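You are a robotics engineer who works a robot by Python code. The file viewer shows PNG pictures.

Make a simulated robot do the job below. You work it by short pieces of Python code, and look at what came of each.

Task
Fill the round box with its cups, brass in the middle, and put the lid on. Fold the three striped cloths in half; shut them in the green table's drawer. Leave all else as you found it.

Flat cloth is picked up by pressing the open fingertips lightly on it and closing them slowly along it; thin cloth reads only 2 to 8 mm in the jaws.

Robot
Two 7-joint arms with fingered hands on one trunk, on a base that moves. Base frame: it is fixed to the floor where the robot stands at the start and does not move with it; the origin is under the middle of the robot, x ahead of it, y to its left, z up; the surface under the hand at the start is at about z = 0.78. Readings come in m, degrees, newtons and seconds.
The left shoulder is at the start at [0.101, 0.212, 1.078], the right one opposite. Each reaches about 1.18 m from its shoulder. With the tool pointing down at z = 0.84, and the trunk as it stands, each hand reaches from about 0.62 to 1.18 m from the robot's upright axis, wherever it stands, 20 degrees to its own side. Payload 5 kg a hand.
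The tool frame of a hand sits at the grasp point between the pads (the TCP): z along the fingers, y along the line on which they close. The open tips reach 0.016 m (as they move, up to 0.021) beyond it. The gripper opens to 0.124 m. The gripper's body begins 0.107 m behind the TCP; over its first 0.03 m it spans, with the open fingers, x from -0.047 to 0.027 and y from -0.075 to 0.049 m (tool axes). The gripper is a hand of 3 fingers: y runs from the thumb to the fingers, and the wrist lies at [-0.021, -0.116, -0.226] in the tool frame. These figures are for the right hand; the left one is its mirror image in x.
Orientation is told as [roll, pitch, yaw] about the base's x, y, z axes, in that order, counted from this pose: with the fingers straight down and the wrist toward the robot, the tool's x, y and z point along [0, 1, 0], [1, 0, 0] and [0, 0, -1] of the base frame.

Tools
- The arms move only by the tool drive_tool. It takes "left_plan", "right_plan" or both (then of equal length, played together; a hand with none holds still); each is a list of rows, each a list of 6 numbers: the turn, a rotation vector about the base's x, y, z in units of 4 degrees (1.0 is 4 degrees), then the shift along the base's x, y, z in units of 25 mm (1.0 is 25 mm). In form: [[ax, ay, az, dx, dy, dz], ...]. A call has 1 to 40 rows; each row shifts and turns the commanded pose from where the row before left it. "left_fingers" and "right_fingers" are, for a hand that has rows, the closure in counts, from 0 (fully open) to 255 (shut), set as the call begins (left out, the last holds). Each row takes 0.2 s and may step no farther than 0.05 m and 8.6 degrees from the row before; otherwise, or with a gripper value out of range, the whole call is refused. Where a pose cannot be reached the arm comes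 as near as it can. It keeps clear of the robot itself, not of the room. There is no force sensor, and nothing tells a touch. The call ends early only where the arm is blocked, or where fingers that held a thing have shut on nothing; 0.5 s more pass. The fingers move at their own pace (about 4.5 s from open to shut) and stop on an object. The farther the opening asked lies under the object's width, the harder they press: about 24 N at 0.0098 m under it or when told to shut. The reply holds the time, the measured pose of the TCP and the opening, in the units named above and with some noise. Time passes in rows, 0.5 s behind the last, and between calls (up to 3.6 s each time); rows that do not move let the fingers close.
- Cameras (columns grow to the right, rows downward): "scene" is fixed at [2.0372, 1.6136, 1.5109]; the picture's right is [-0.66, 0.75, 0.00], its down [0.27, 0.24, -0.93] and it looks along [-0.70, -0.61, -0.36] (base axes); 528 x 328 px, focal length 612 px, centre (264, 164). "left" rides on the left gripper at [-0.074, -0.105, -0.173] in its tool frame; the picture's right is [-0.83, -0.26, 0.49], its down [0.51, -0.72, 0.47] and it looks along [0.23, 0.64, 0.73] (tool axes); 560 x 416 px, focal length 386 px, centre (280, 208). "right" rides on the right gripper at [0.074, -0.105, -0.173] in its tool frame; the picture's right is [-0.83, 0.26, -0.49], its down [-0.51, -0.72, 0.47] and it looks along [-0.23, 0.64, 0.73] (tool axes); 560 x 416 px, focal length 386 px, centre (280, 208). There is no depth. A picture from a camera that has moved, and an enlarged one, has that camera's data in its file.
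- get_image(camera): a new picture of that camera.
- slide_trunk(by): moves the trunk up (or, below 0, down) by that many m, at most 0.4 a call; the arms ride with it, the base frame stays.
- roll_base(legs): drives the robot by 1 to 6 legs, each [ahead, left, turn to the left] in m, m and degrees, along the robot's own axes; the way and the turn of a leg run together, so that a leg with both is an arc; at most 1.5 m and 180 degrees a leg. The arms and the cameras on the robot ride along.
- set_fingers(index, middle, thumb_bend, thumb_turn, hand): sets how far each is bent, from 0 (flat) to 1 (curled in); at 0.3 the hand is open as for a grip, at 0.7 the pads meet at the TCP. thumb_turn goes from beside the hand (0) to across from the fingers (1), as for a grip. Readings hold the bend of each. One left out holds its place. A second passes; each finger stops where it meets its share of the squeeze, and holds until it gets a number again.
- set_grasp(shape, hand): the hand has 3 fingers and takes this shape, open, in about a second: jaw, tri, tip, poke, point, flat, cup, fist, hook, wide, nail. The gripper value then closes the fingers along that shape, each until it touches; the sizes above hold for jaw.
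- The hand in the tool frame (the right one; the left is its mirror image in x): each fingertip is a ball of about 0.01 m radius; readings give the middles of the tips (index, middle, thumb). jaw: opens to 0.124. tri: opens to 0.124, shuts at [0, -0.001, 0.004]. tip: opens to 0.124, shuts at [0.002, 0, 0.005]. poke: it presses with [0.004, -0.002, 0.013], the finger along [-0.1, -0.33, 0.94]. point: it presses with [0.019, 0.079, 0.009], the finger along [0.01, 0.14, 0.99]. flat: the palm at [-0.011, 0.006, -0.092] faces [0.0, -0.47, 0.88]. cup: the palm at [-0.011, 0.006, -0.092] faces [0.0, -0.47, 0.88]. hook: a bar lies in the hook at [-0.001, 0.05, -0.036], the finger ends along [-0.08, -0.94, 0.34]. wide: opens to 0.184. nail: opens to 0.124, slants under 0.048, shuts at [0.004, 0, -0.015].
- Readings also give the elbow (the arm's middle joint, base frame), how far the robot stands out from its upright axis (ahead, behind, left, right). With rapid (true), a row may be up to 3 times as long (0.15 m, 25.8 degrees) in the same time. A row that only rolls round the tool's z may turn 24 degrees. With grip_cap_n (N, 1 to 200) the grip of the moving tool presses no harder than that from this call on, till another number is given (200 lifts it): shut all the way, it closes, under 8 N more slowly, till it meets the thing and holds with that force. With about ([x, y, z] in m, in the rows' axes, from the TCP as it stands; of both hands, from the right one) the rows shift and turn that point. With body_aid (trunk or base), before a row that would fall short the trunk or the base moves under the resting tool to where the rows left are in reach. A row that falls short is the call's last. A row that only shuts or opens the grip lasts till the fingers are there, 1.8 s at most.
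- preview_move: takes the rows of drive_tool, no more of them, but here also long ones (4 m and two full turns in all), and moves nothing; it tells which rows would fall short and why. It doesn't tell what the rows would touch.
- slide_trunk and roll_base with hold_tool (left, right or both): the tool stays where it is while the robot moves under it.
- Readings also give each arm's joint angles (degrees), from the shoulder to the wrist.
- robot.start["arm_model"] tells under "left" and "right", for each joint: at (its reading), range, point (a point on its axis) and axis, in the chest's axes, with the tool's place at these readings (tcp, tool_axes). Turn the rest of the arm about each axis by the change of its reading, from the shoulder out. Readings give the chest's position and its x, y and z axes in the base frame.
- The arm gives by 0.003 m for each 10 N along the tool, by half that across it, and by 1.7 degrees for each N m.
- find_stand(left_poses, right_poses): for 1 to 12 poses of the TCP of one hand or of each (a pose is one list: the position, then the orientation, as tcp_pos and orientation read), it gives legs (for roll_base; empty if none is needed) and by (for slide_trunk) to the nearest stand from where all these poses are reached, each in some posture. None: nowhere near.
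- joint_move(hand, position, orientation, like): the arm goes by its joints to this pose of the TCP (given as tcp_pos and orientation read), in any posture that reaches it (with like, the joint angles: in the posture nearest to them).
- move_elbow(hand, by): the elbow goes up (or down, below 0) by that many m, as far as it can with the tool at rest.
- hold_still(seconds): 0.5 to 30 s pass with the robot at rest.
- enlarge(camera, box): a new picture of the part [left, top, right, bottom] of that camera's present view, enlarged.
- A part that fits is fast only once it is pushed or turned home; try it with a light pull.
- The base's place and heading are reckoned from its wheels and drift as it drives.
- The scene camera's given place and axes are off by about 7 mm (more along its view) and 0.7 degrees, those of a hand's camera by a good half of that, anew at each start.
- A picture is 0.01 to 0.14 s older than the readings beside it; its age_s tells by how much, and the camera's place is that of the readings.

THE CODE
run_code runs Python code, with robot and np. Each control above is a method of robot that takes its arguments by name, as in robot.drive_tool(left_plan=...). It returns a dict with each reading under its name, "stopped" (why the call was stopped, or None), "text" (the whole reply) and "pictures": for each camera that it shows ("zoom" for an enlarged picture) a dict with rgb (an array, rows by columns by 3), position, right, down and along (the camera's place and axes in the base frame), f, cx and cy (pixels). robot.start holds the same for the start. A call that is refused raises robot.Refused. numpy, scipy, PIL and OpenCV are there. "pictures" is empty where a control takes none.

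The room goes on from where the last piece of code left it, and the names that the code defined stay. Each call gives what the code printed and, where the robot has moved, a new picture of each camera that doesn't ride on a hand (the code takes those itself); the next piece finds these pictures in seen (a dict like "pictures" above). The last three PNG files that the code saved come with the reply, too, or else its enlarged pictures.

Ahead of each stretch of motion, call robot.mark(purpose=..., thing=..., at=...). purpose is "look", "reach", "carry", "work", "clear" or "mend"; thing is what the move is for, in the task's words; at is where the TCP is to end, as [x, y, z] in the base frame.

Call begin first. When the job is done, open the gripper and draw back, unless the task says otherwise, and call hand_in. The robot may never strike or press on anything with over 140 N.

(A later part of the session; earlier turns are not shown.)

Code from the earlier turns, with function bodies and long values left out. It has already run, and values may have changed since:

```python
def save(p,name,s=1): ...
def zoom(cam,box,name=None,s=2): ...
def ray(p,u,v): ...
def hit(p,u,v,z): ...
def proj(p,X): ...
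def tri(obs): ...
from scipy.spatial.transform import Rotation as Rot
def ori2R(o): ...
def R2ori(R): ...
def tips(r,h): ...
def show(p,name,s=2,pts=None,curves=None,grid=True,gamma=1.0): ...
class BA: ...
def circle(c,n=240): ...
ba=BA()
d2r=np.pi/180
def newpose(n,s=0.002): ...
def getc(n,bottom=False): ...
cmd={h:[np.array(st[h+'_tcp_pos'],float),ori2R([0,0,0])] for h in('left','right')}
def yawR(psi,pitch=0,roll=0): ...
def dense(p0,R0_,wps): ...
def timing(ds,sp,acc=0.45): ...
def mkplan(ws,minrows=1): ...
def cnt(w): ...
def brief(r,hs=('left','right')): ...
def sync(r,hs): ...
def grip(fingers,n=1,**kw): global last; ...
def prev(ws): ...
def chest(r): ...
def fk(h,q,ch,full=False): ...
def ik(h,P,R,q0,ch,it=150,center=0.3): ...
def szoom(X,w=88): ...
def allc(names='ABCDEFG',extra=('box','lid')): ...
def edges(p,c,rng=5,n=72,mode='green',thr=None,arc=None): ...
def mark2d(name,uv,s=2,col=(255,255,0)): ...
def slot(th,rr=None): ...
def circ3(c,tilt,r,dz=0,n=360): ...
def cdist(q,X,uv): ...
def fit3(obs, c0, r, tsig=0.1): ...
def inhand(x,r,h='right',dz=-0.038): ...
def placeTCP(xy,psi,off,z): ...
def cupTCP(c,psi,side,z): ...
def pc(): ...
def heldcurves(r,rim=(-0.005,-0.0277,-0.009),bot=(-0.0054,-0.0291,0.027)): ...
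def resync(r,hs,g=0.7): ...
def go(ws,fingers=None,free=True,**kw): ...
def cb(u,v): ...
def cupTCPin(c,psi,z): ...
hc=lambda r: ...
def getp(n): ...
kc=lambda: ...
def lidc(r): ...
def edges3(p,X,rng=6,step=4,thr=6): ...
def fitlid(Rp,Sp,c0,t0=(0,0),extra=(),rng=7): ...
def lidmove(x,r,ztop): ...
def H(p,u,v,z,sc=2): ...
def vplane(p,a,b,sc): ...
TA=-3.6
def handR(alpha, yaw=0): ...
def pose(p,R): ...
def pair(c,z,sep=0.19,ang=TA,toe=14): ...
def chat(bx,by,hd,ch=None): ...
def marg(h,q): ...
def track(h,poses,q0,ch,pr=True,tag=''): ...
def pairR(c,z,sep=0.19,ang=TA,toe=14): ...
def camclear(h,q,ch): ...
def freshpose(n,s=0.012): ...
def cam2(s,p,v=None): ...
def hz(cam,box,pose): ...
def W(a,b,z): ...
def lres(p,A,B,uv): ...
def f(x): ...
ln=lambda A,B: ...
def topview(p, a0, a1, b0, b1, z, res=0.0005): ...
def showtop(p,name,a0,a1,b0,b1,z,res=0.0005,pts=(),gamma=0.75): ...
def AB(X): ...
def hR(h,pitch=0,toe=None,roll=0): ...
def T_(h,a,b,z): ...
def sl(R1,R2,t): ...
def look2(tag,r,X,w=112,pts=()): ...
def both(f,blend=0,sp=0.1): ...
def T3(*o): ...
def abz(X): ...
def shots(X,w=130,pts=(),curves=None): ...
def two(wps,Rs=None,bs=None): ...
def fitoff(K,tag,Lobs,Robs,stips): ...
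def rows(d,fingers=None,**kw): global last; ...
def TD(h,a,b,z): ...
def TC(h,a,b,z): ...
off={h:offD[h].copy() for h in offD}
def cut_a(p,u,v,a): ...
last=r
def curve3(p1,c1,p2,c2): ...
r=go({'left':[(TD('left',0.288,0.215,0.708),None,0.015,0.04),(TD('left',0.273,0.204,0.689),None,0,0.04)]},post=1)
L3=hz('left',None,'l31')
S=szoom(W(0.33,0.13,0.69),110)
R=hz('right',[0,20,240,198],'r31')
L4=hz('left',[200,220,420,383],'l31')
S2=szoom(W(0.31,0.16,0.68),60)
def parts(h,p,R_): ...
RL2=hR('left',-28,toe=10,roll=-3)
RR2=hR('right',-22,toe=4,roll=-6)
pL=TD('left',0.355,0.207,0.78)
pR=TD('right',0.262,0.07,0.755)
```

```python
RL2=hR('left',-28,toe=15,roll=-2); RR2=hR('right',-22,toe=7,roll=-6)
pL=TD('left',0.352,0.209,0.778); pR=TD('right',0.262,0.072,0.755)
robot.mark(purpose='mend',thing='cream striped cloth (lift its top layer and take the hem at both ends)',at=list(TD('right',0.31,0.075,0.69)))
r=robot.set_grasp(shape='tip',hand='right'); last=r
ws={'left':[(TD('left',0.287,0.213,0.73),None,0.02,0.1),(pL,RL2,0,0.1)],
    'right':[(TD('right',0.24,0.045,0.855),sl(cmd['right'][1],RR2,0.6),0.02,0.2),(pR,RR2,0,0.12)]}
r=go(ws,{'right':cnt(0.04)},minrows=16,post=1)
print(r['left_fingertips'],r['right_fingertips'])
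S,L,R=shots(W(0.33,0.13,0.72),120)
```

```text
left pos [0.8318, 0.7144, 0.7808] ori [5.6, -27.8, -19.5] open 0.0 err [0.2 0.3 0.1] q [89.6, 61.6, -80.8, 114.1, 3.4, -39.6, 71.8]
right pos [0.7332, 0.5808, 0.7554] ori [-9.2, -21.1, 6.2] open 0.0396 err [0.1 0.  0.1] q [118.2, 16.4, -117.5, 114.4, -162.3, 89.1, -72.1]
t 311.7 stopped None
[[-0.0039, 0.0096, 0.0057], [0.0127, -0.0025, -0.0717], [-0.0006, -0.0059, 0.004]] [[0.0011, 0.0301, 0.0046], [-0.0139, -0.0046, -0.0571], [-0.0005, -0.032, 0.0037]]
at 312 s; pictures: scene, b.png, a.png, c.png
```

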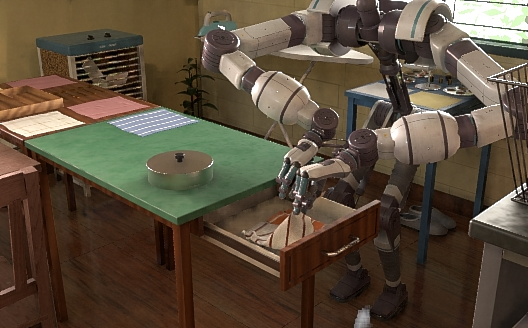

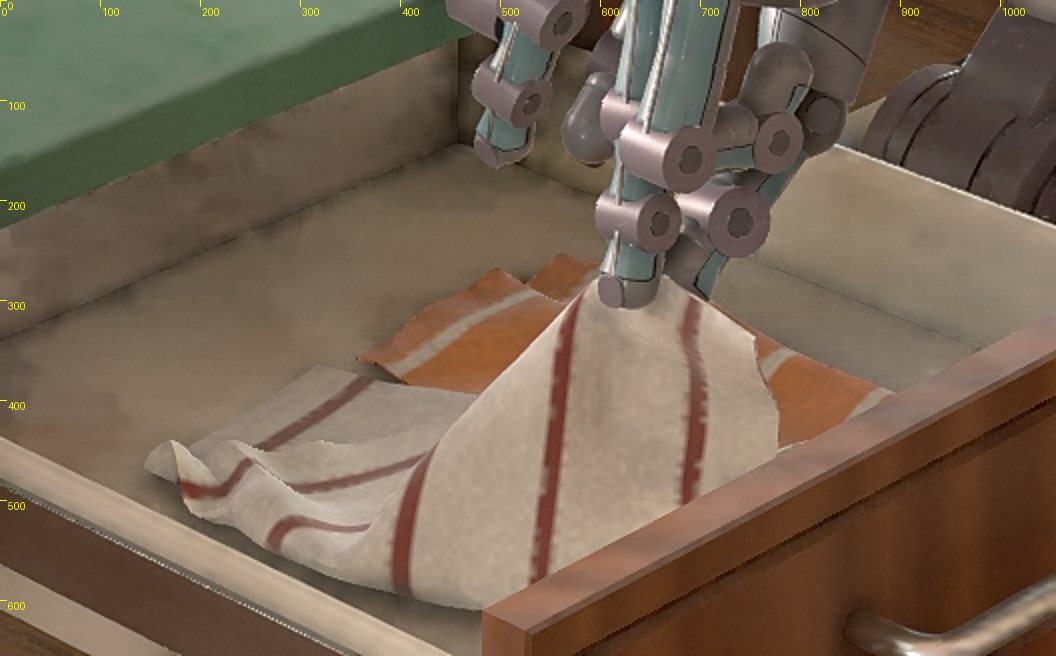

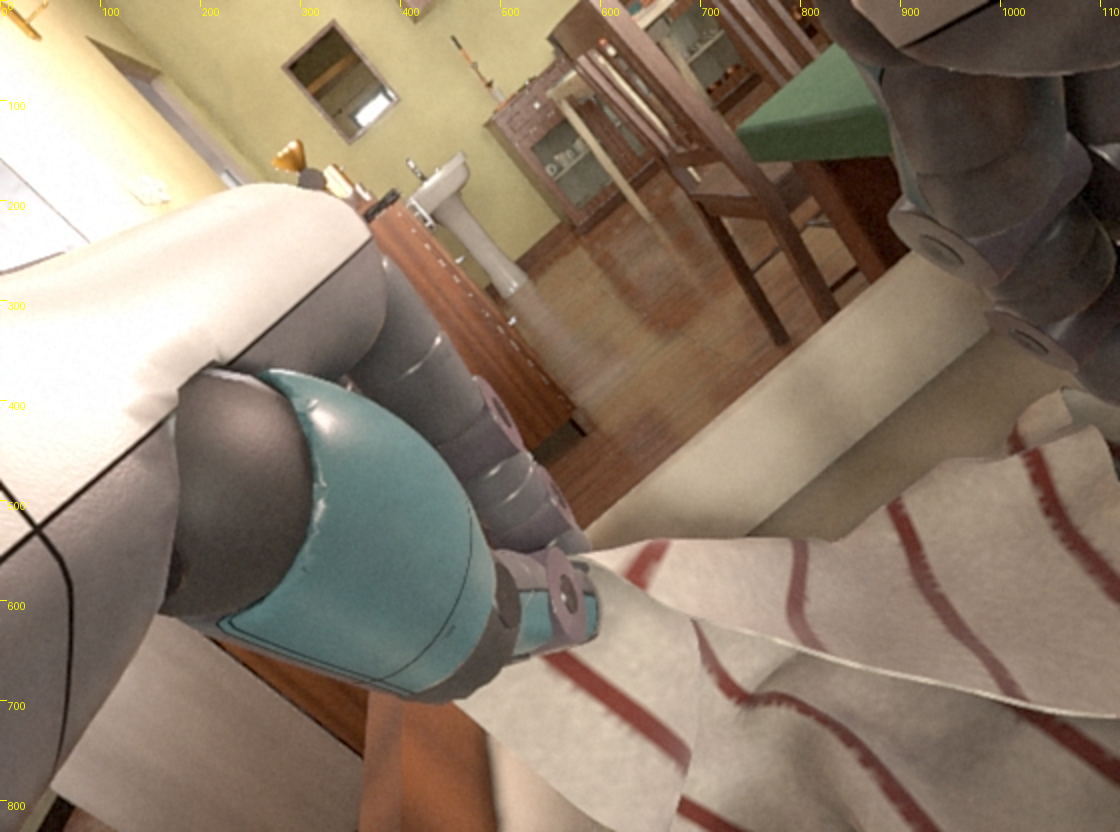

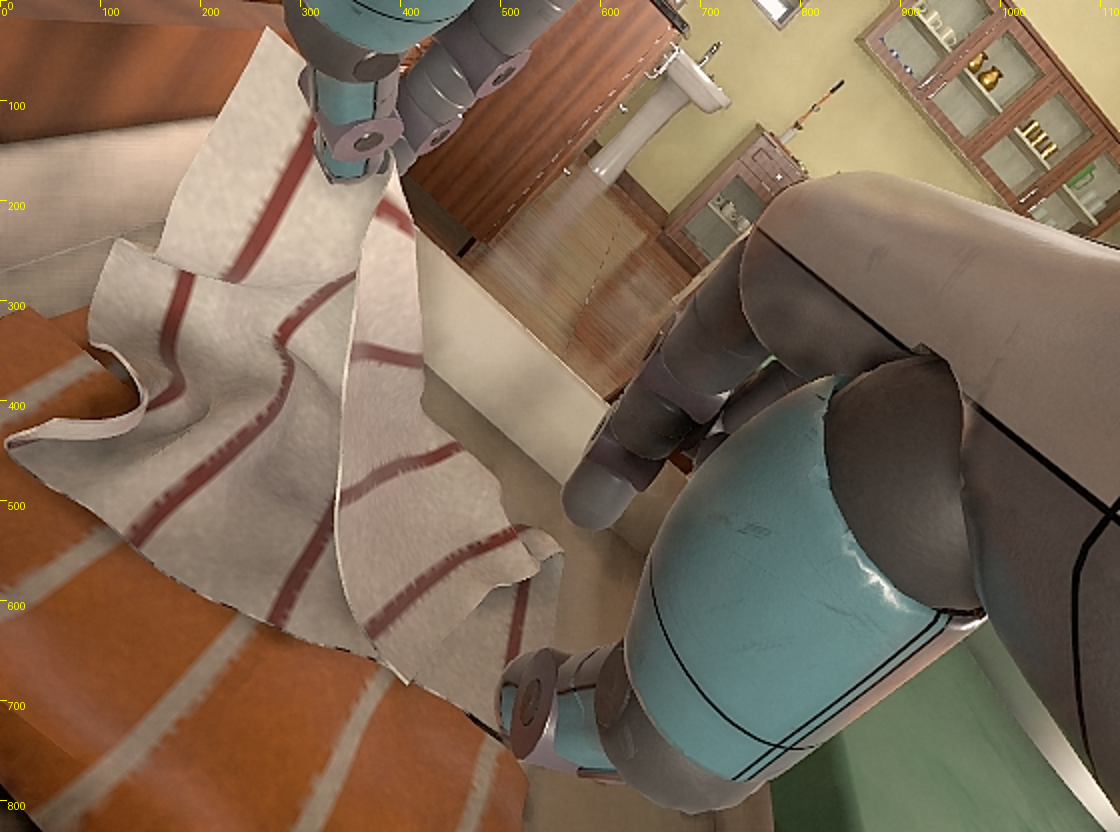

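```python
for nm,ob in {'s2':[(L,632,580),(R,381,205)],'s3':[(L,820,650),(R,356,352)],'s4':[(L,1012,697),(R,340,497)],
              'bot corner R':[(S,320,366),(R,505,742)],'crest s5':[(S,243,462),(L,1030,452),(R,520,533)]}.items():
    X,e=T3(*ob); print(nm,abz(X),e)
for nm,(u,v) in {'s4':(340,497),'mid':(342,570),'s5':(370,634),'corner':(408,684)}.items():
    print(nm,[np.round(abz(H(R,u,v,z)),4) for z in (0.665,0.675,0.685,0.695,0.705)])
print([abz(t+off['left']) for t in tips(r,'left')])
R2=hz('right',[100,200,320,364],'r31'); show(ba.cam(R2),'c.png',gamma=0.65)
R3=hz('right',[0,90,220,254],'r31'); show(ba.cam(R3),'a.png',gamma=0.65)
```

```text
s2 [0.368  0.1908 0.7529] [2.7 2.7]
s3 [0.3356 0.1619 0.7186] [2.8 2.8]
s4 [0.3244 0.1309 0.6741] [1.8 1.8]
bot corner R [0.3073 0.0146 0.6531] [6.8 6.8]
crest s5 [0.394  0.0563 0.6693] [0.8 3.7 4. ]
s4 [array([0.3364, 0.1285, 0.665 ]), array([0.3243, 0.1292, 0.675 ]), array([0.3122, 0.13  , 0.685 ]), array([0.3001, 0.1308, 0.695 ]), array([0.288 , 0.1316, 0.705 ])]
mid [array([0.3065, 0.112 , 0.665 ]), array([0.2959, 0.1136, 0.675 ]), array([0.2853, 0.1153, 0.685 ]), array([0.2747, 0.1169, 0.695 ]), array([0.2641, 0.1185, 0.705 ])]
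s5 [array([0.2909, 0.0917, 0.665 ]), array([0.2811, 0.0944, 0.675 ]), array([0.2713, 0.097 , 0.685 ]), array([0.2614, 0.0996, 0.695 ]), array([0.2516, 0.1022, 0.705 ])]
corner [array([0.2837, 0.0716, 0.665 ]), array([0.2742, 0.0753, 0.675 ]), array([0.2648, 0.0789, 0.685 ]), array([0.2553, 0.0826, 0.695 ]), array([0.2459, 0.0862, 0.705 ])]
[array([0.3621, 0.203 , 0.7772]), array([0.319 , 0.2246, 0.8412]), array([0.3489, 0.21  , 0.7718])]
at 312 s; pictures: c.png, a.png
```

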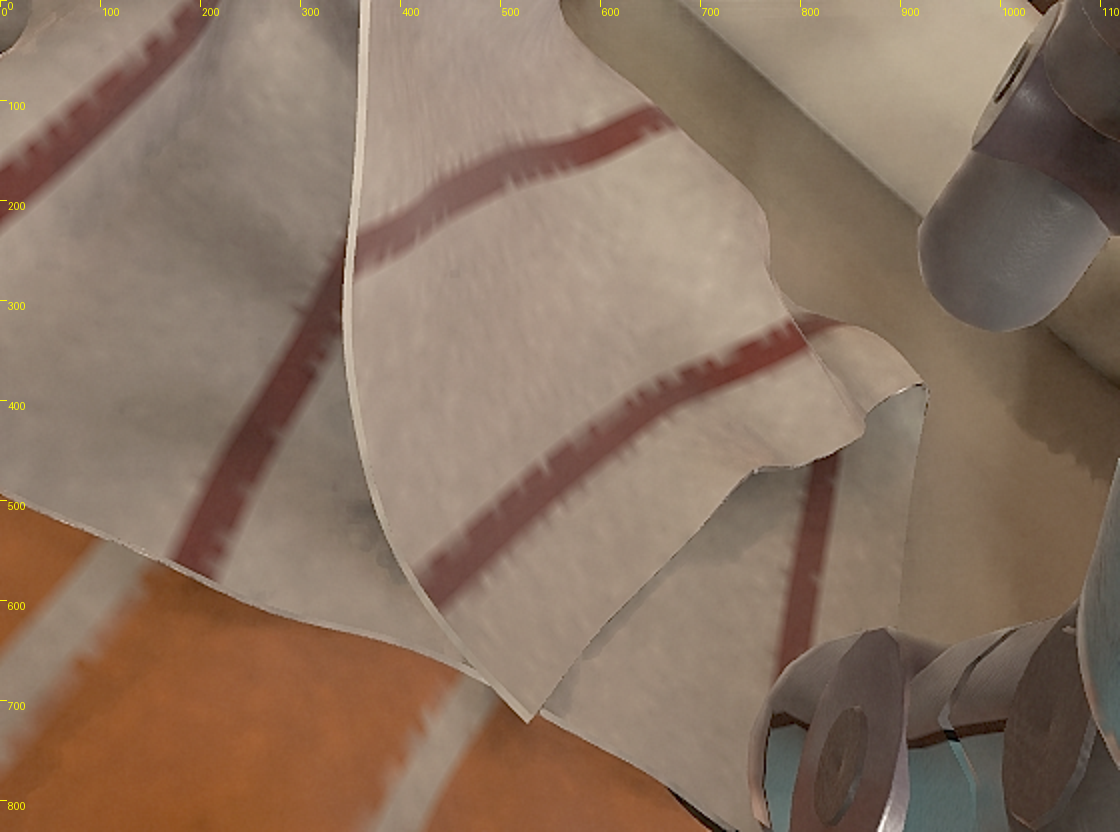

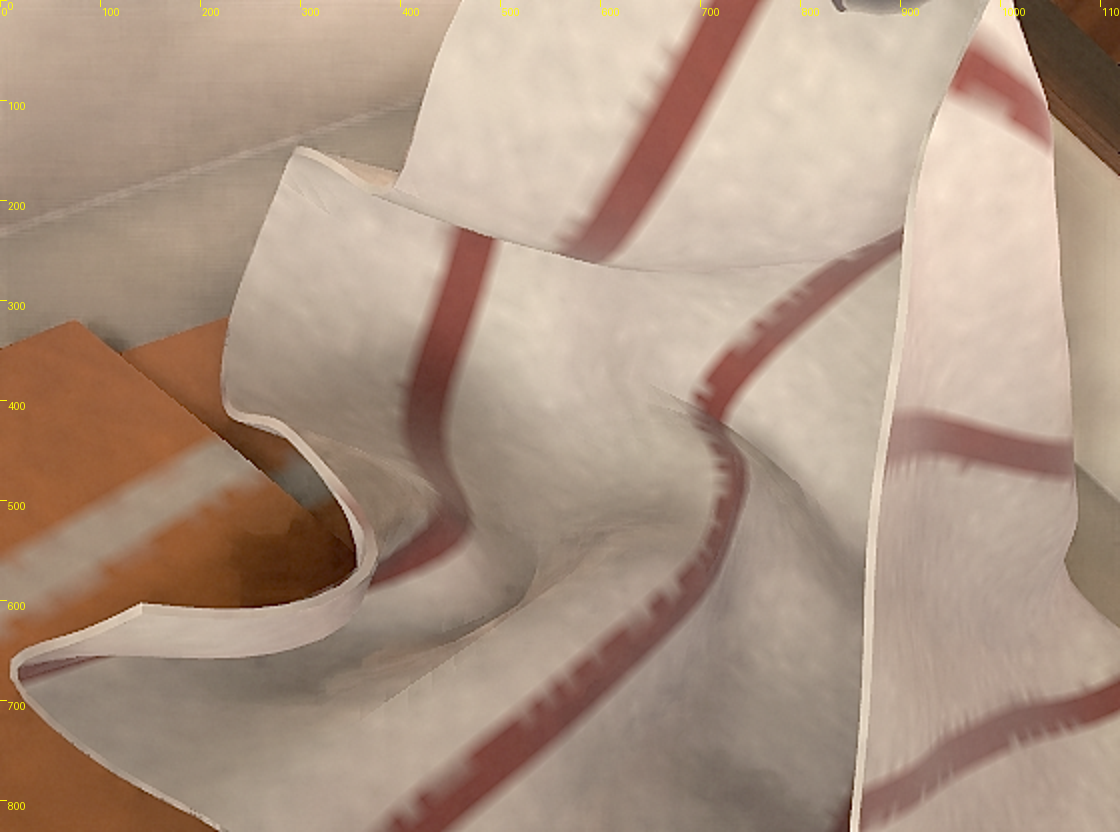

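```python
RR3=hR('right',-26,toe=8,roll=4)
pL=TD('left',0.302,0.224,0.787); pR=TD('right',0.258,0.092,0.722)
print(parts('left',pL,RL2)); print(parts('right',pR,RR3)); print(parts('right',TD('right',0.30,0.12,0.685),RR3))
ws={'left':[(pL,None,0,0.06)],'right':[(pR,RR3,0,0.06)]}
pr=prev({'left':ws['left']*2,'right':ws['right']+[(TD('right',0.30,0.12,0.685),None)]})
if 'every row is in reach' in pr['text']:
    r=go(ws,post=2)
    S,L,R=shots(W(0.32,0.12,0.71),110)
```

```text
{'cam': array([0.114, 0.183, 0.885]), 'wrist': array([0.102, 0.28 , 0.935]), 'thenar_out': array([0.198, 0.278, 0.877]), 'knuck_out': array([0.302, 0.253, 0.888])}
{'cam': array([0.08 , 0.143, 0.831]), 'wrist': array([0.058, 0.044, 0.873]), 'thenar_out': array([0.152, 0.041, 0.812]), 'knuck_out': array([0.259, 0.054, 0.82 ])}
{'cam': array([0.122, 0.171, 0.794]), 'wrist': array([0.1  , 0.072, 0.836]), 'thenar_out': array([0.194, 0.069, 0.775]), 'knuck_out': array([0.301, 0.082, 0.783])}
every row is in reach
left fingertips at the last pose, as now bent (base frame): [[0.792, 0.725, 0.788], [0.751, 0.75, 0.852], [0.779, 0.733, 0.784]]
right fingertips at the last pose, as now bent (base frame): [[0.803, 0.629, 0.694], [0.746, 0.611, 0.734], [0.748, 0.625, 0.668]]
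left pos [0.7832, 0.7321, 0.7898] ori [5.6, -27.8, -19.5] open 0.0 err [ 0.5 -0.1  0.1] q [87.2, 67.3, -80.1, 120.9, 1.0, -40.5, 74.0]
right pos [0.7304, 0.6004, 0.7223] ori [0.5, -26.3, 3.3] open 0.0396 err [ 0.1 -0.6 -0. ] q [128.5, 4.8, -136.7, 113.0, -163.9, 82.8, -42.7]
t 313.6 stopped None
at 315 s; pictures: scene, b.png, a.png, c.png
```

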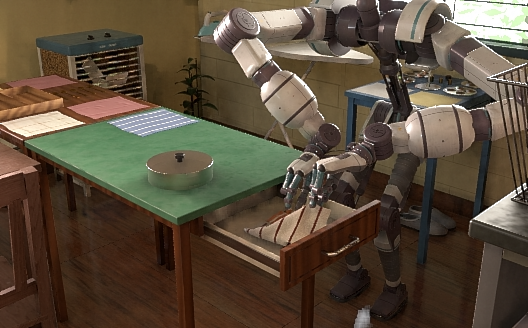

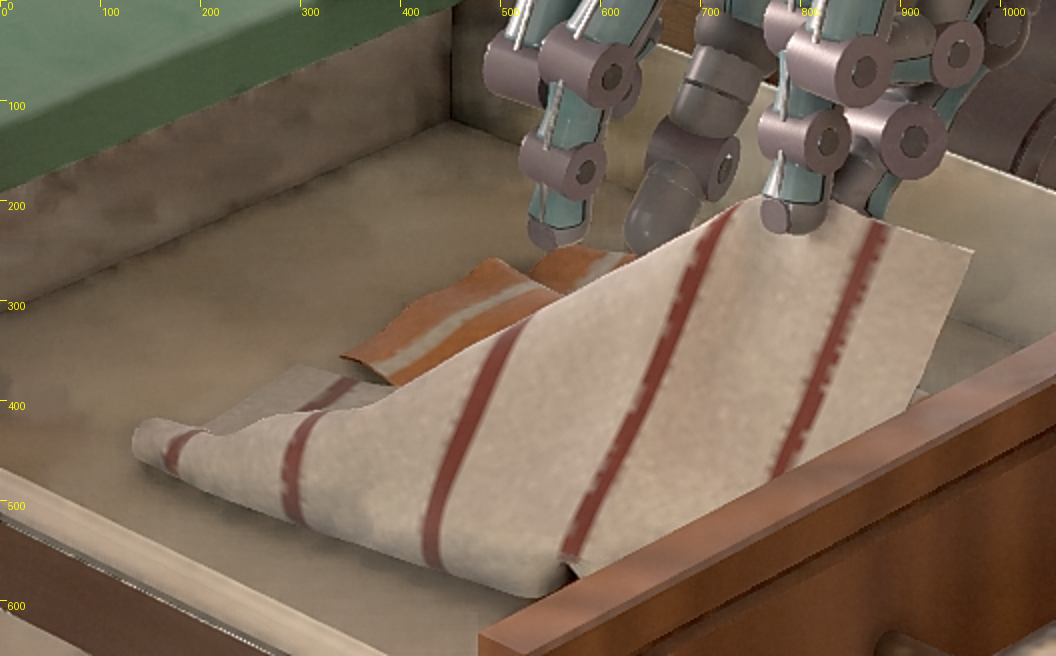

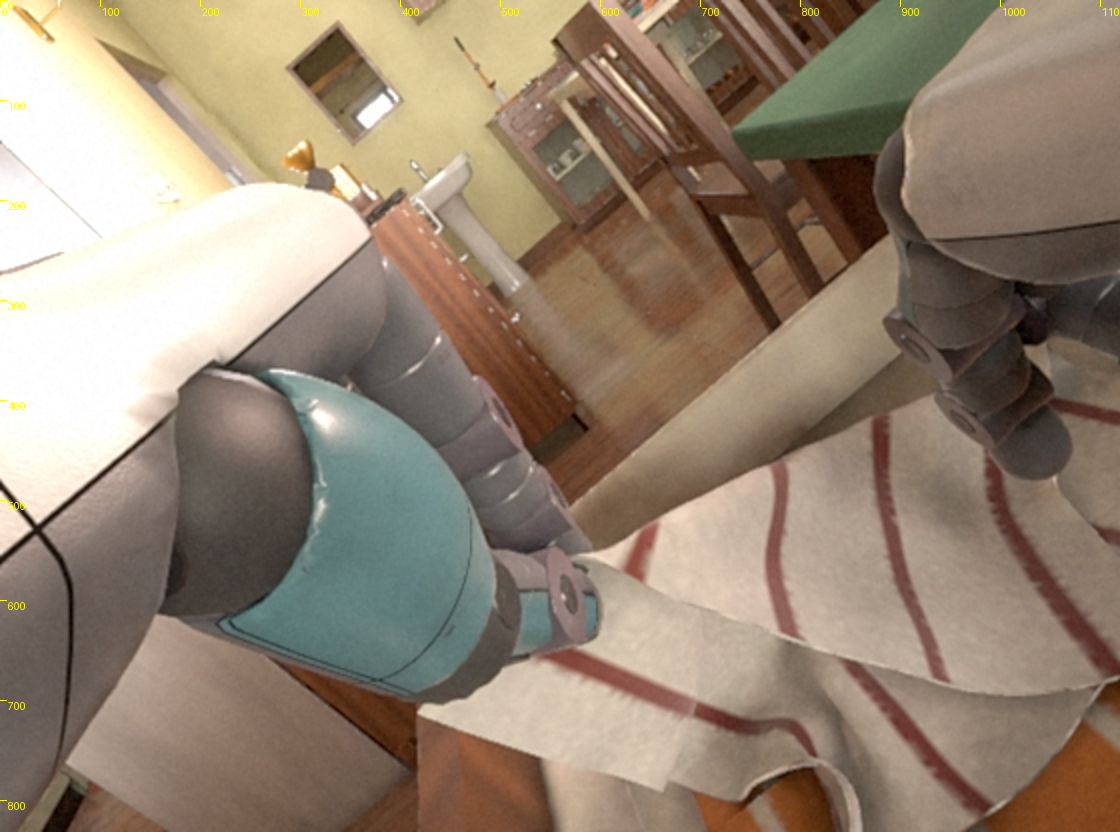

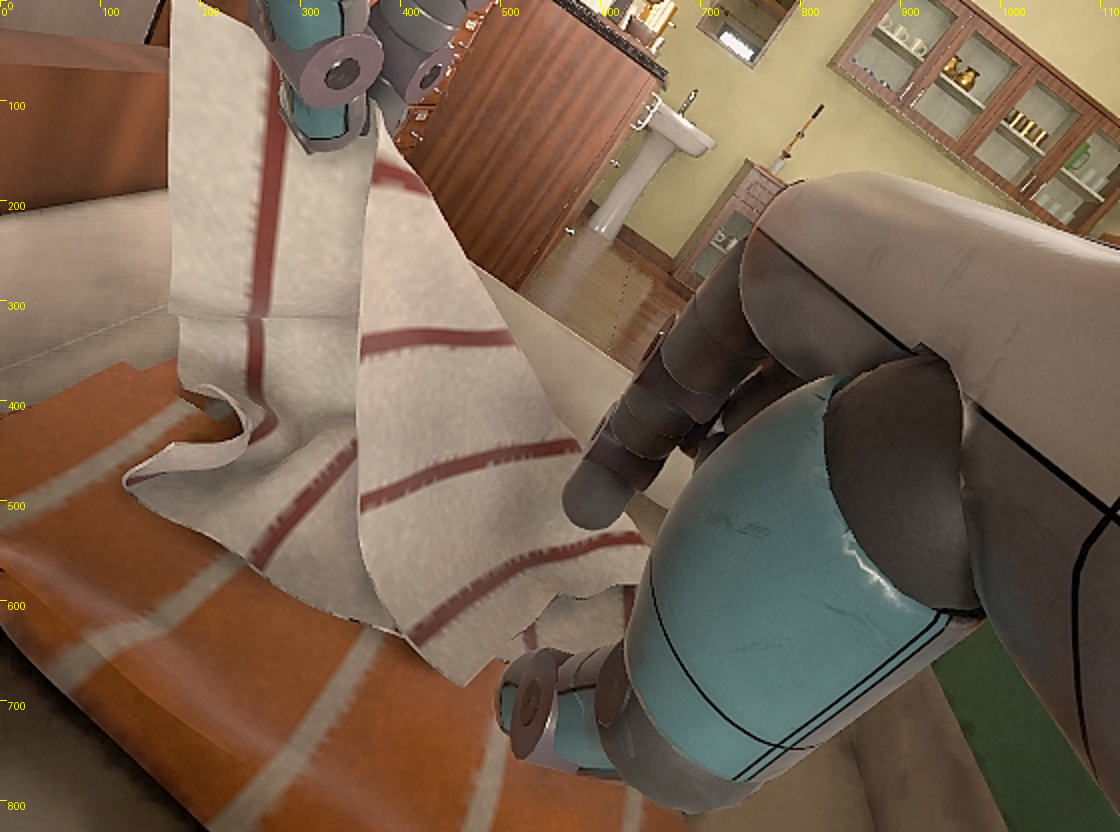

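```python
for nm,ob in {'s2':[(L,635,575),(R,373,172)],'s3':[(L,793,638),(R,362,347)],'s4':[(L,942,683),(R,361,505)],'s5':[(L,1110,677),(R,413,643)],
              'bot s2':[(L,984,810),(R,255,565)]}.items():
    X,e=T3(*ob); print(nm,abz(X),e)
for nm,(u,v) in {'mid':(370,580),'s5':(413,643),'corner':(465,686),'side':(555,595),'side2':(620,587)}.items():
    print(nm,[np.round(abz(H(R,u,v,z)),4) for z in (0.66,0.665,0.675,0.685)])
print([abz(t+off['left']) for t in tips(r,'left')]); print([abz(t+off['right']) for t in tips(r,'right')])
R2=hz('right',[130,210,350,374],'r31'); show(ba.cam(R2),'c.png',gamma=0.65)
L2=hz('left',[360,240,560,389],'l31'); show(ba.cam(L2),'a.png',gamma=0.65)
```

```text
s2 [0.3097 0.2041 0.7681] [1.9 1.9]
s3 [0.3021 0.181  0.7223] [2.4 2.4]
s4 [0.2995 0.1551 0.6748] [2.3 2.3]
s5 [0.2878 0.1152 0.6473] [2.3 2.3]
bot s2 [0.2793 0.1716 0.6487] [1.8 1.8]
mid [array([0.2897, 0.137 , 0.66  ]), array([0.2836, 0.1372, 0.665 ]), array([0.2715, 0.1375, 0.675 ]), array([0.2593, 0.1379, 0.685 ])]
s5 [array([0.275 , 0.1151, 0.66  ]), array([0.2694, 0.116 , 0.665 ]), array([0.2581, 0.1176, 0.675 ]), array([0.2468, 0.1193, 0.685 ])]
corner [array([0.2708, 0.0945, 0.66  ]), array([0.2653, 0.0959, 0.665 ]), array([0.2542, 0.0988, 0.675 ]), array([0.2432, 0.1016, 0.685 ])]
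side [array([0.3403, 0.0714, 0.66  ]), array([0.3327, 0.0735, 0.665 ]), array([0.3176, 0.0777, 0.675 ]), array([0.3025, 0.0819, 0.685 ])]
side2 [array([0.373 , 0.0418, 0.66  ]), array([0.3645, 0.0448, 0.665 ]), array([0.3474, 0.0507, 0.675 ]), array([0.3304, 0.0567, 0.685 ])]
[array([0.3125, 0.2176, 0.7862]), array([0.2694, 0.2392, 0.8502]), array([0.2993, 0.2247, 0.7808])]
[array([0.2868, 0.096 , 0.7312]), array([0.2307, 0.0736, 0.771 ]), array([0.2313, 0.0877, 0.7045])]
at 315 s; pictures: c.png, a.png
```

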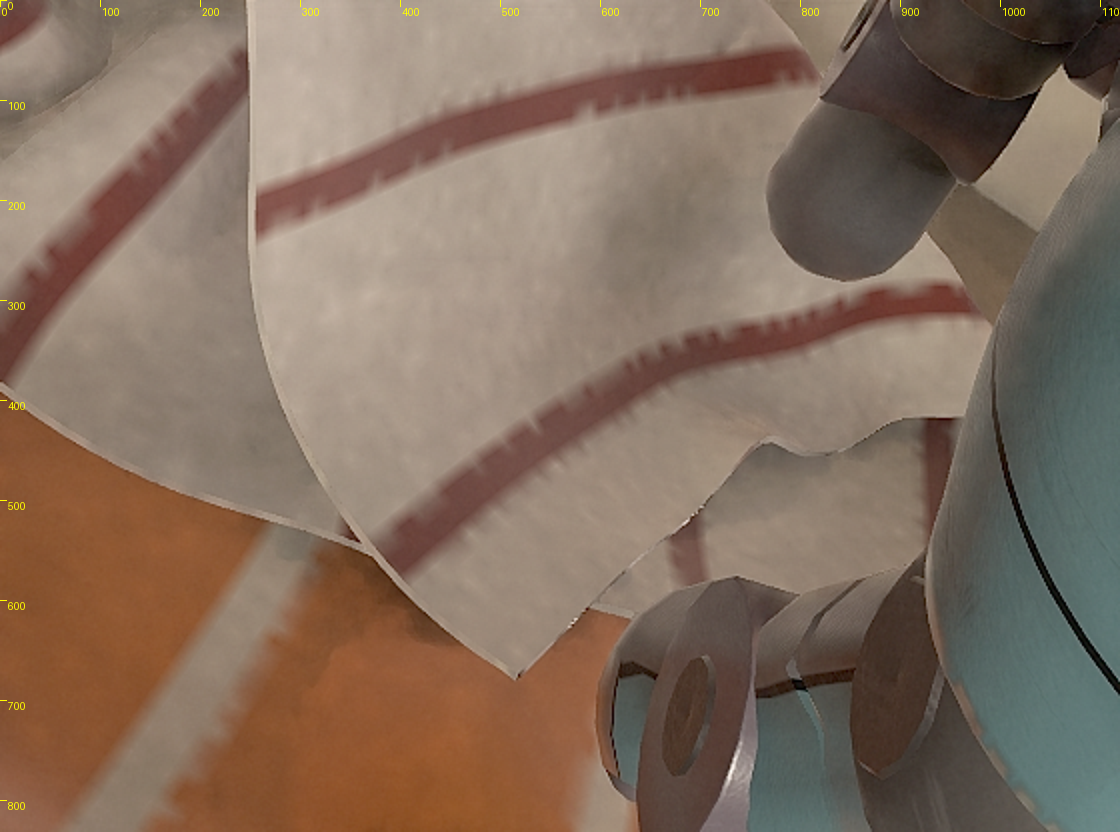

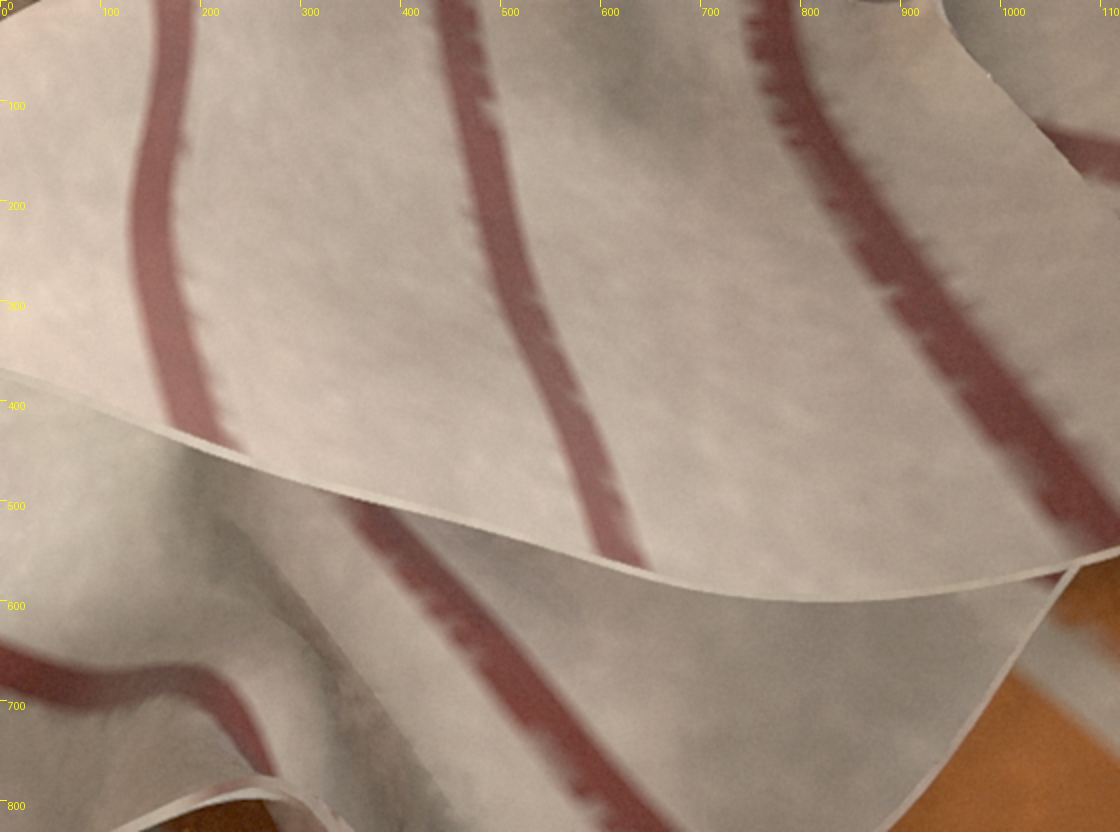

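```python
am=robot.start['arm_model']['right']
print([ (j['range']) for j in am['joints']] if 'joints' in am else am)
def shake(psi,down,tw=0):
    psi=(psi+TA)*d2r; dn=down*d2r
    z=np.array([np.cos(dn)*np.cos(psi),np.cos(dn)*np.sin(psi),-np.sin(dn)]); y=np.array([np.sin(psi),-np.cos(psi),0]); x=np.cross(y,z)
    return np.c_[x,y,z]@Rot.from_euler('z',tw,degrees=True).as_matrix()
ch=chest(last)
for (a_,b_,z_) in [(0.33,0.06,0.90),(0.28,-0.1,0.95)]:
  for psi,dn in [(0,30),(20,30),(20,10),(40,30)]:
    Rt=shake(psi,dn); print(a_,b_,z_,psi,dn,parts('right',TD('right',a_,b_,z_),Rt))
    ps=[(cmd['right'][0]*(1-t)+t*TD('right',a_,b_,z_),sl(cmd['right'][1],Rt,t)) for t in (0.25,0.5,0.75,1)]
    o=track('right',ps,last['right_joint angles'],ch,pr=False)
    print('    ',[np.round(x[0]).astype(int).tolist() for x in o[1::2]],['%.3f/%.0f'%(x[1],x[2]) for x in o],np.round(o[-1][3],2))
_=track('left',[(TD('left',0.33,0.18,0.9),RL2),(TD('left',0.36,0.12,1.0),RL2),(TD('left',0.37,0.10,1.10),RL2),(TD('left',0.32,-0.06,1.15),RL2)],last['left_joint angles'],ch)
```

```text
{'at': [122.22, 21.81, -80.21, 112.16, -127.81, 97.7, -95.25], 'range': [[-66.0, 170.0], [-23.0, 147.0], [-147.0, 147.0], [2.0, 144.0], [-164.0, 164.0], [-115.0, 115.0], [-172.0, 172.0]], 'point': [[0.02, -0.128, 0.0], [0.02, -0.2117, 0.0], [0.1327, -0.2651, 0.071], [0.4036, -0.3566, 0.249], [0.4195, -0.217, 0.288], [0.3915, 0.0795, 0.3263], [0.4441, 0.079, 0.3105]], 'axis': [[0.0, -1.0, 0.0], [0.5331, 0.0, -0.846], [0.7855, -0.3715, 0.495], [-0.5788, -0.1579, 0.8], [-0.0935, 0.9874, 0.1273], [-0.2851, 0.096, -0.9537], [0.9579, -0.008, -0.2871]], 'slides': [False, False, False, False, False, False, False], 'tcp': [0.6185, 0.099, 0.2132], 'tool_axes': [[0.0089, 1.0, 0.002], [0.8057, -0.0084, 0.5922], [0.5922, -0.0037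, -0.8058]]}
0.33 0.06 0.9 0 30 {'cam': array([0.217, 0.165, 1.051]), 'wrist': array([0.124, 0.176, 0.995]), 'thenar_out': array([0.199, 0.12 , 0.933]), 'knuck_out': array([0.234, 0.02 , 0.913])}
     [[131, 0, -133, 110, -146, 103, 0], [137, -4, -127, 100, -118, 107, 39]] ['0.000/0', '0.000/0', '0.000/0', '0.000/0'] [0.59 0.34 1.27]
0.33 0.06 0.9 20 30 {'cam': array([0.188, 0.12 , 1.051]), 'wrist': array([0.096, 0.098, 0.995]), 'thenar_out': array([0.186, 0.072, 0.933]), 'knuck_out': array([ 0.253, -0.011,  0.913])}
     [[130, 7, -131, 115, -157, 96, -8], [136, 6, -125, 112, -139, 101, 28]] ['0.000/0', '0.000/0', '0.000/0', '0.000/0'] [0.6  0.26 1.25]
0.33 0.06 0.9 20 10 {'cam': array([0.146, 0.105, 1.003]), 'wrist': array([0.078, 0.092, 0.919]), 'thenar_out': array([0.183, 0.07 , 0.886]), 'knuck_out': array([ 0.254, -0.01 ,  0.879])}
     [[133, 2, -140, 115, -163, 98, 7], [136, -2, -136, 110, -147, 107, 50]] ['0.000/0', '0.000/0', '0.000/0', '0.000/0'] [0.6  0.32 1.25]
0.33 0.06 0.9 40 30 {'cam': array([0.176, 0.068, 1.051]), 'wrist': array([0.098, 0.016, 0.995]), 'thenar_out': array([0.191, 0.022, 0.933]), 'knuck_out': array([ 0.282, -0.033,  0.913])}
     [[131, 13, -131, 117, -164, 86, -14], [131, 20, -122, 119, -160, 89, 12]] ['0.000/0', '0.000/0', '0.000/0', '0.000/0'] [0.59 0.15 1.21]
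0.28 -0.1 0.95 0 30 {'cam': array([0.167, 0.005, 1.101]), 'wrist': array([0.074, 0.016, 1.045]), 'thenar_out': array([ 0.149, -0.04 ,  0.983]), 'knuck_out': array([ 0.184, -0.14 ,  0.963])}
     [[135, 8, -135, 122, -149, 106, 2], [146, 13, -130, 124, -121, 108, 44]] ['0.000/0', '0.000/0', '0.000/0', '0.000/0'] [0.57 0.2  1.33]
0.28 -0.1 0.95 20 30 {'cam': array([ 0.138, -0.04 ,  1.101]), 'wrist': array([ 0.046, -0.062,  1.045]), 'thenar_out': array([ 0.136, -0.088,  0.983]), 'knuck_out': array([ 0.203, -0.171,  0.963])}
     [[133, 17, -133, 126, -161, 98, -8], [139, 28, -126, 133, -148, 105, 24]] ['0.000/0', '0.000/0', '0.000/0', '0.000/0'] [0.55 0.08 1.27]
0.28 -0.1 0.95 20 10 {'cam': array([ 0.096, -0.055,  1.053]), 'wrist': array([ 0.028, -0.068,  0.969]), 'thenar_out': array([ 0.133, -0.09 ,  0.936]), 'knuck_out': array([ 0.204, -0.17 ,  0.929])}
     [[139, 6, -147, 126, -164, 99, 14], [143, 15, -143, 131, -156, 111, 54]] ['0.000/0', '0.001/0', '0.000/0', '0.000/0'] [0.58 0.18 1.31]
0.28 -0.1 0.95 40 30 {'cam': array([ 0.126, -0.092,  1.101]), 'wrist': array([ 0.048, -0.144,  1.045]), 'thenar_out': array([ 0.141, -0.138,  0.983]), 'knuck_out': array([ 0.232, -0.193,  0.963])}
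     [[143, 14, -143, 128, -164, 84, -2], [148, 34, -138, 137, -164, 84, 19]] ['0.000/0', '0.000/0', '0.000/0', '0.000/0'] [0.51 0.03 1.32]
   left [0.81 0.69 0.9 ] [ 94  63 -73 124  19 -50  61] e0.000 0 m19:j4 elbow [0.36 1.12 1.06]
   left [0.83 0.62 1.  ] [103  54 -69 122  30 -61  56] e0.000 0 m21:j4 elbow [0.43 1.08 1.08]
   left [0.84 0.6  1.1 ] [112  50 -66 120  40 -68  51] e0.000 0 m24:j4 elbow [0.46 1.05 1.12]
   left [0.78 0.45 1.15] [120  33 -69 122  37 -86  62] e0.000 0 m22:j4 elbow [0.55 0.93 1.16]
at 315 s; pictures: none, as the robot has not moved
```

```python
Rs1=shake(15,25)
ws={'left':[(TD('left',0.345,0.20,0.91),None,0.05,0.10),(TD('left',0.38,0.115,1.08),None,0,0.12)],
    'right':[(TD('right',0.225,0.078,0.795),sl(cmd['right'][1],Rs1,0.35),0.03,0.10),(TD('right',0.215,0.04,0.89),Rs1,0,0.12)]}
for i in range(2): print(parts('left',ws['left'][i][0],RL2),'\n',parts('right',*ws['right'][i][:2]))
pr=prev(ws)
if 'every row is in reach' in pr['text']:
    robot.mark(purpose='mend',thing='cream striped cloth (hang it by its hem to smooth it)',at=list(ws['left'][1][0]))
    r=go(ws,post=4)
    print(r['left_fingertips'])
    S,L,R=shots(W(0.36,0.11,0.92),230)
```

```text
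{'cam': array([0.157, 0.159, 1.008]), 'wrist': array([0.145, 0.256, 1.058]), 'thenar_out': array([0.241, 0.254, 1.   ]), 'knuck_out': array([0.345, 0.229, 1.011])} 
 {'cam': array([0.056, 0.143, 0.911]), 'wrist': array([-0.002,  0.05 ,  0.908]), 'thenar_out': array([0.095, 0.037, 0.852]), 'knuck_out': array([0.197, 0.008, 0.868])}
{'cam': array([0.192, 0.074, 1.178]), 'wrist': array([0.18 , 0.17 , 1.228]), 'thenar_out': array([0.276, 0.17 , 1.17 ]), 'knuck_out': array([0.38 , 0.144, 1.181])} 
 {'cam': array([0.067, 0.109, 1.03 ]), 'wrist': array([-0.021,  0.097,  0.966]), 'thenar_out': array([0.071, 0.063, 0.911]), 'knuck_out': array([ 0.132, -0.024,  0.894])}
every row is in reach
left fingertips at the last pose, as now bent (base frame): [[0.862, 0.612, 1.081], [0.821, 0.636, 1.145], [0.85, 0.619, 1.077]]
right fingertips at the last pose, as now bent (base frame): [[0.694, 0.524, 0.889], [0.627, 0.545, 0.902], [0.681, 0.583, 0.888]]
left pos [0.8529, 0.6194, 1.0832] ori [5.7, -27.5, -19.5] open 0.0 err [-0.8  0.9  0.5] q [117.6, 53.2, -75.5, 118.9, 39.3, -61.8, 55.2]
right pos [0.6846, 0.5516, 0.89] ori [65.2, 0.0, -78.7] open 0.0396 err [ 0.5 -0.2 -0.3] q [135.6, -1.0, -128.5, 122.2, -130.7, 114.5, 49.5]
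t 321.0 stopped None
[[-0.0039, 0.0096, 0.0057], [0.0127, -0.0025, -0.0717], [-0.0006, -0.0059, 0.004]]
at 324 s; pictures: scene, b.png, a.png, c.png
```

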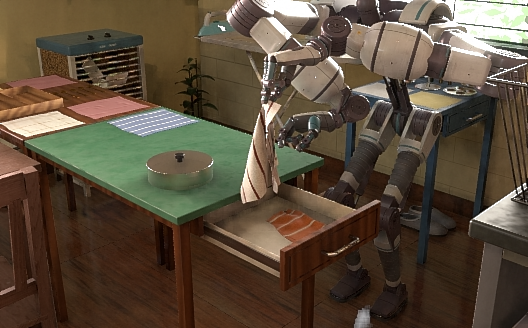

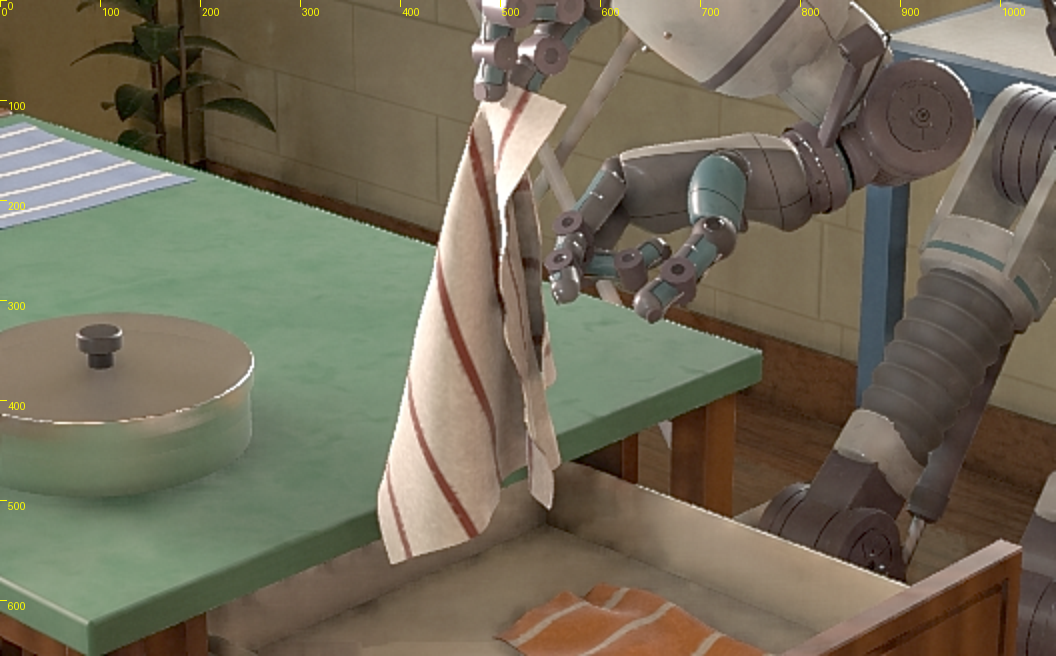

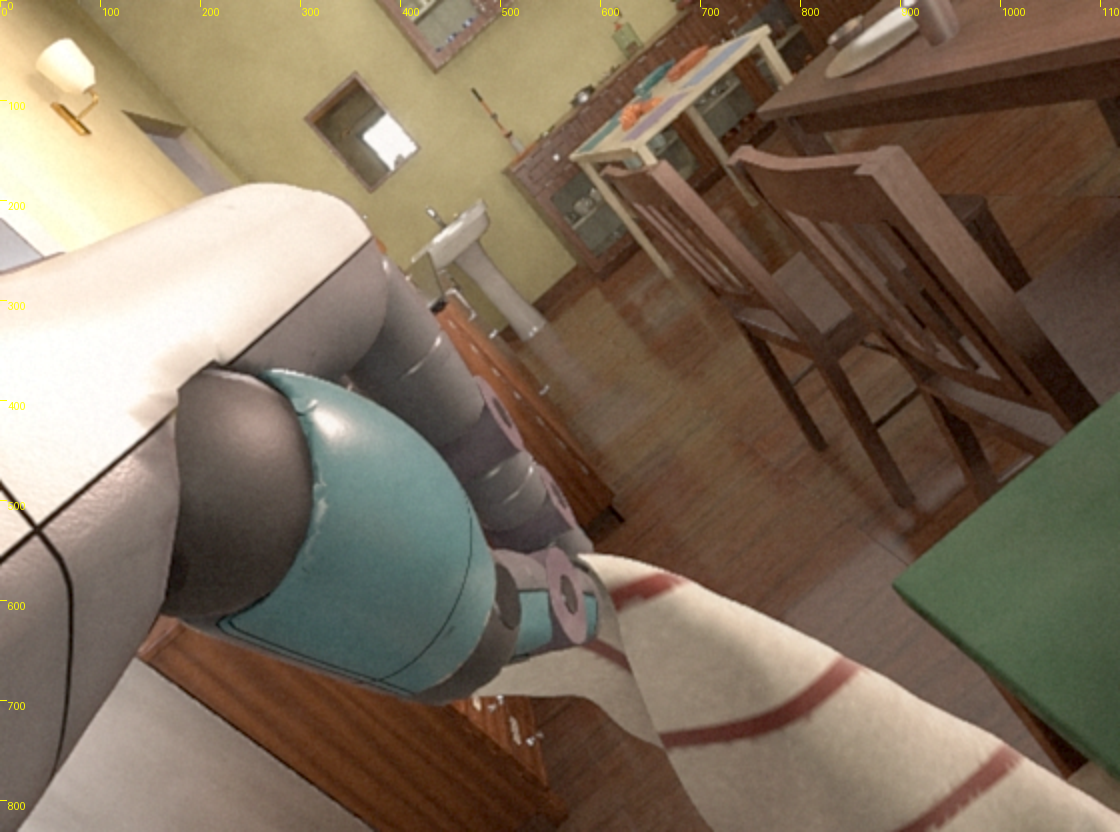

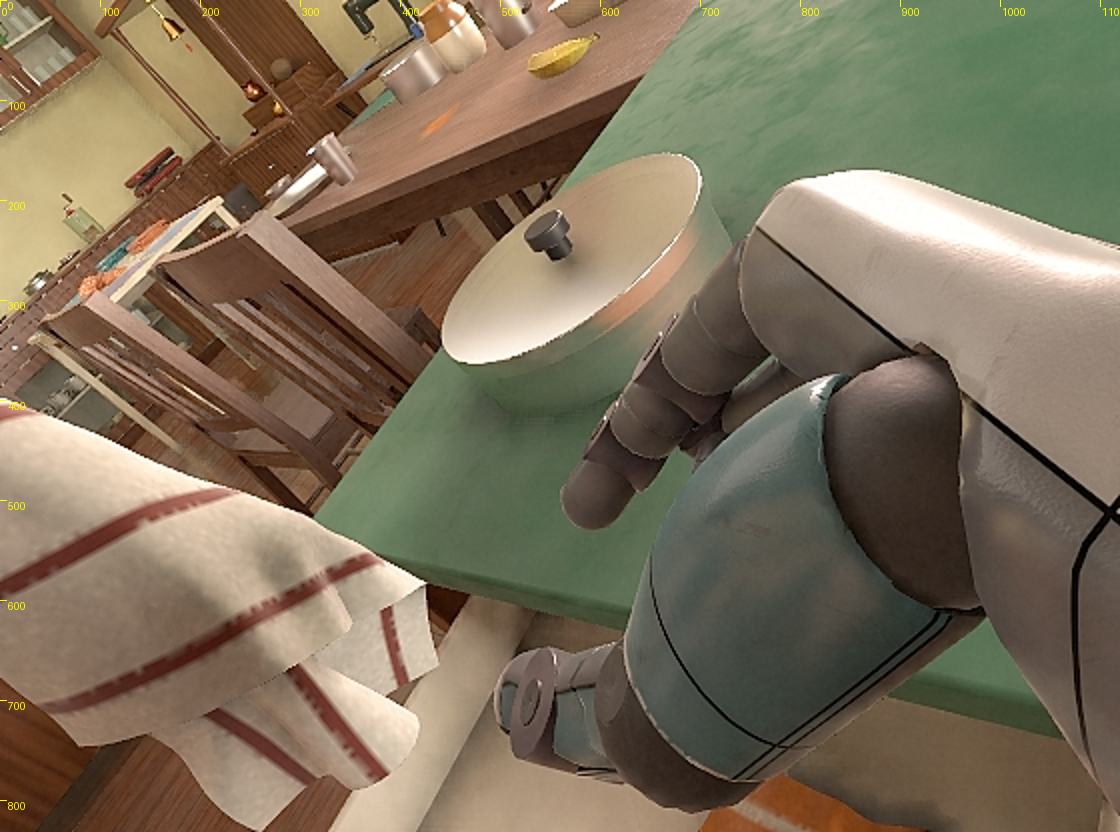

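```python
S2=szoom(W(0.36,0.11,0.92),90); show(ba.cam(S2),'b.png',gamma=0.6)
R2=hz('right',[0,210,260,403],'r31'); show(ba.cam(R2),'c.png',gamma=0.7)
# epipolar line of the corner ray in the scene zoom
P=[H(R,80,745,z) for z in np.linspace(0.86,0.93,8)]
for p in P: print(abz(p),np.round(proj(ba.cam(S2),p)*2),'dist to pinch %.3f'%np.linalg.norm(p-tips(r,'left')[[0,2]].mean(0)-off['left']))
show(ba.cam(S2),'a.png',gamma=0.6,pts=P)
```

```text
[0.5019 0.1576 0.86  ] [250. 801.] dist to pinch 0.252
[0.4761 0.1547 0.87  ] [322. 722.] dist to pinch 0.231
[0.4504 0.1517 0.88  ] [393. 645.] dist to pinch 0.212
[0.4246 0.1488 0.89  ] [463. 569.] dist to pinch 0.195
[0.3989 0.1458 0.9   ] [532. 494.] dist to pinch 0.181
[0.3732 0.1428 0.91  ] [599. 421.] dist to pinch 0.170
[0.3474 0.1399 0.92  ] [665. 349.] dist to pinch 0.163
[0.3217 0.1369 0.93  ] [730. 279.] dist to pinch 0.161
at 324 s; pictures: b.png, c.png, a.png
```

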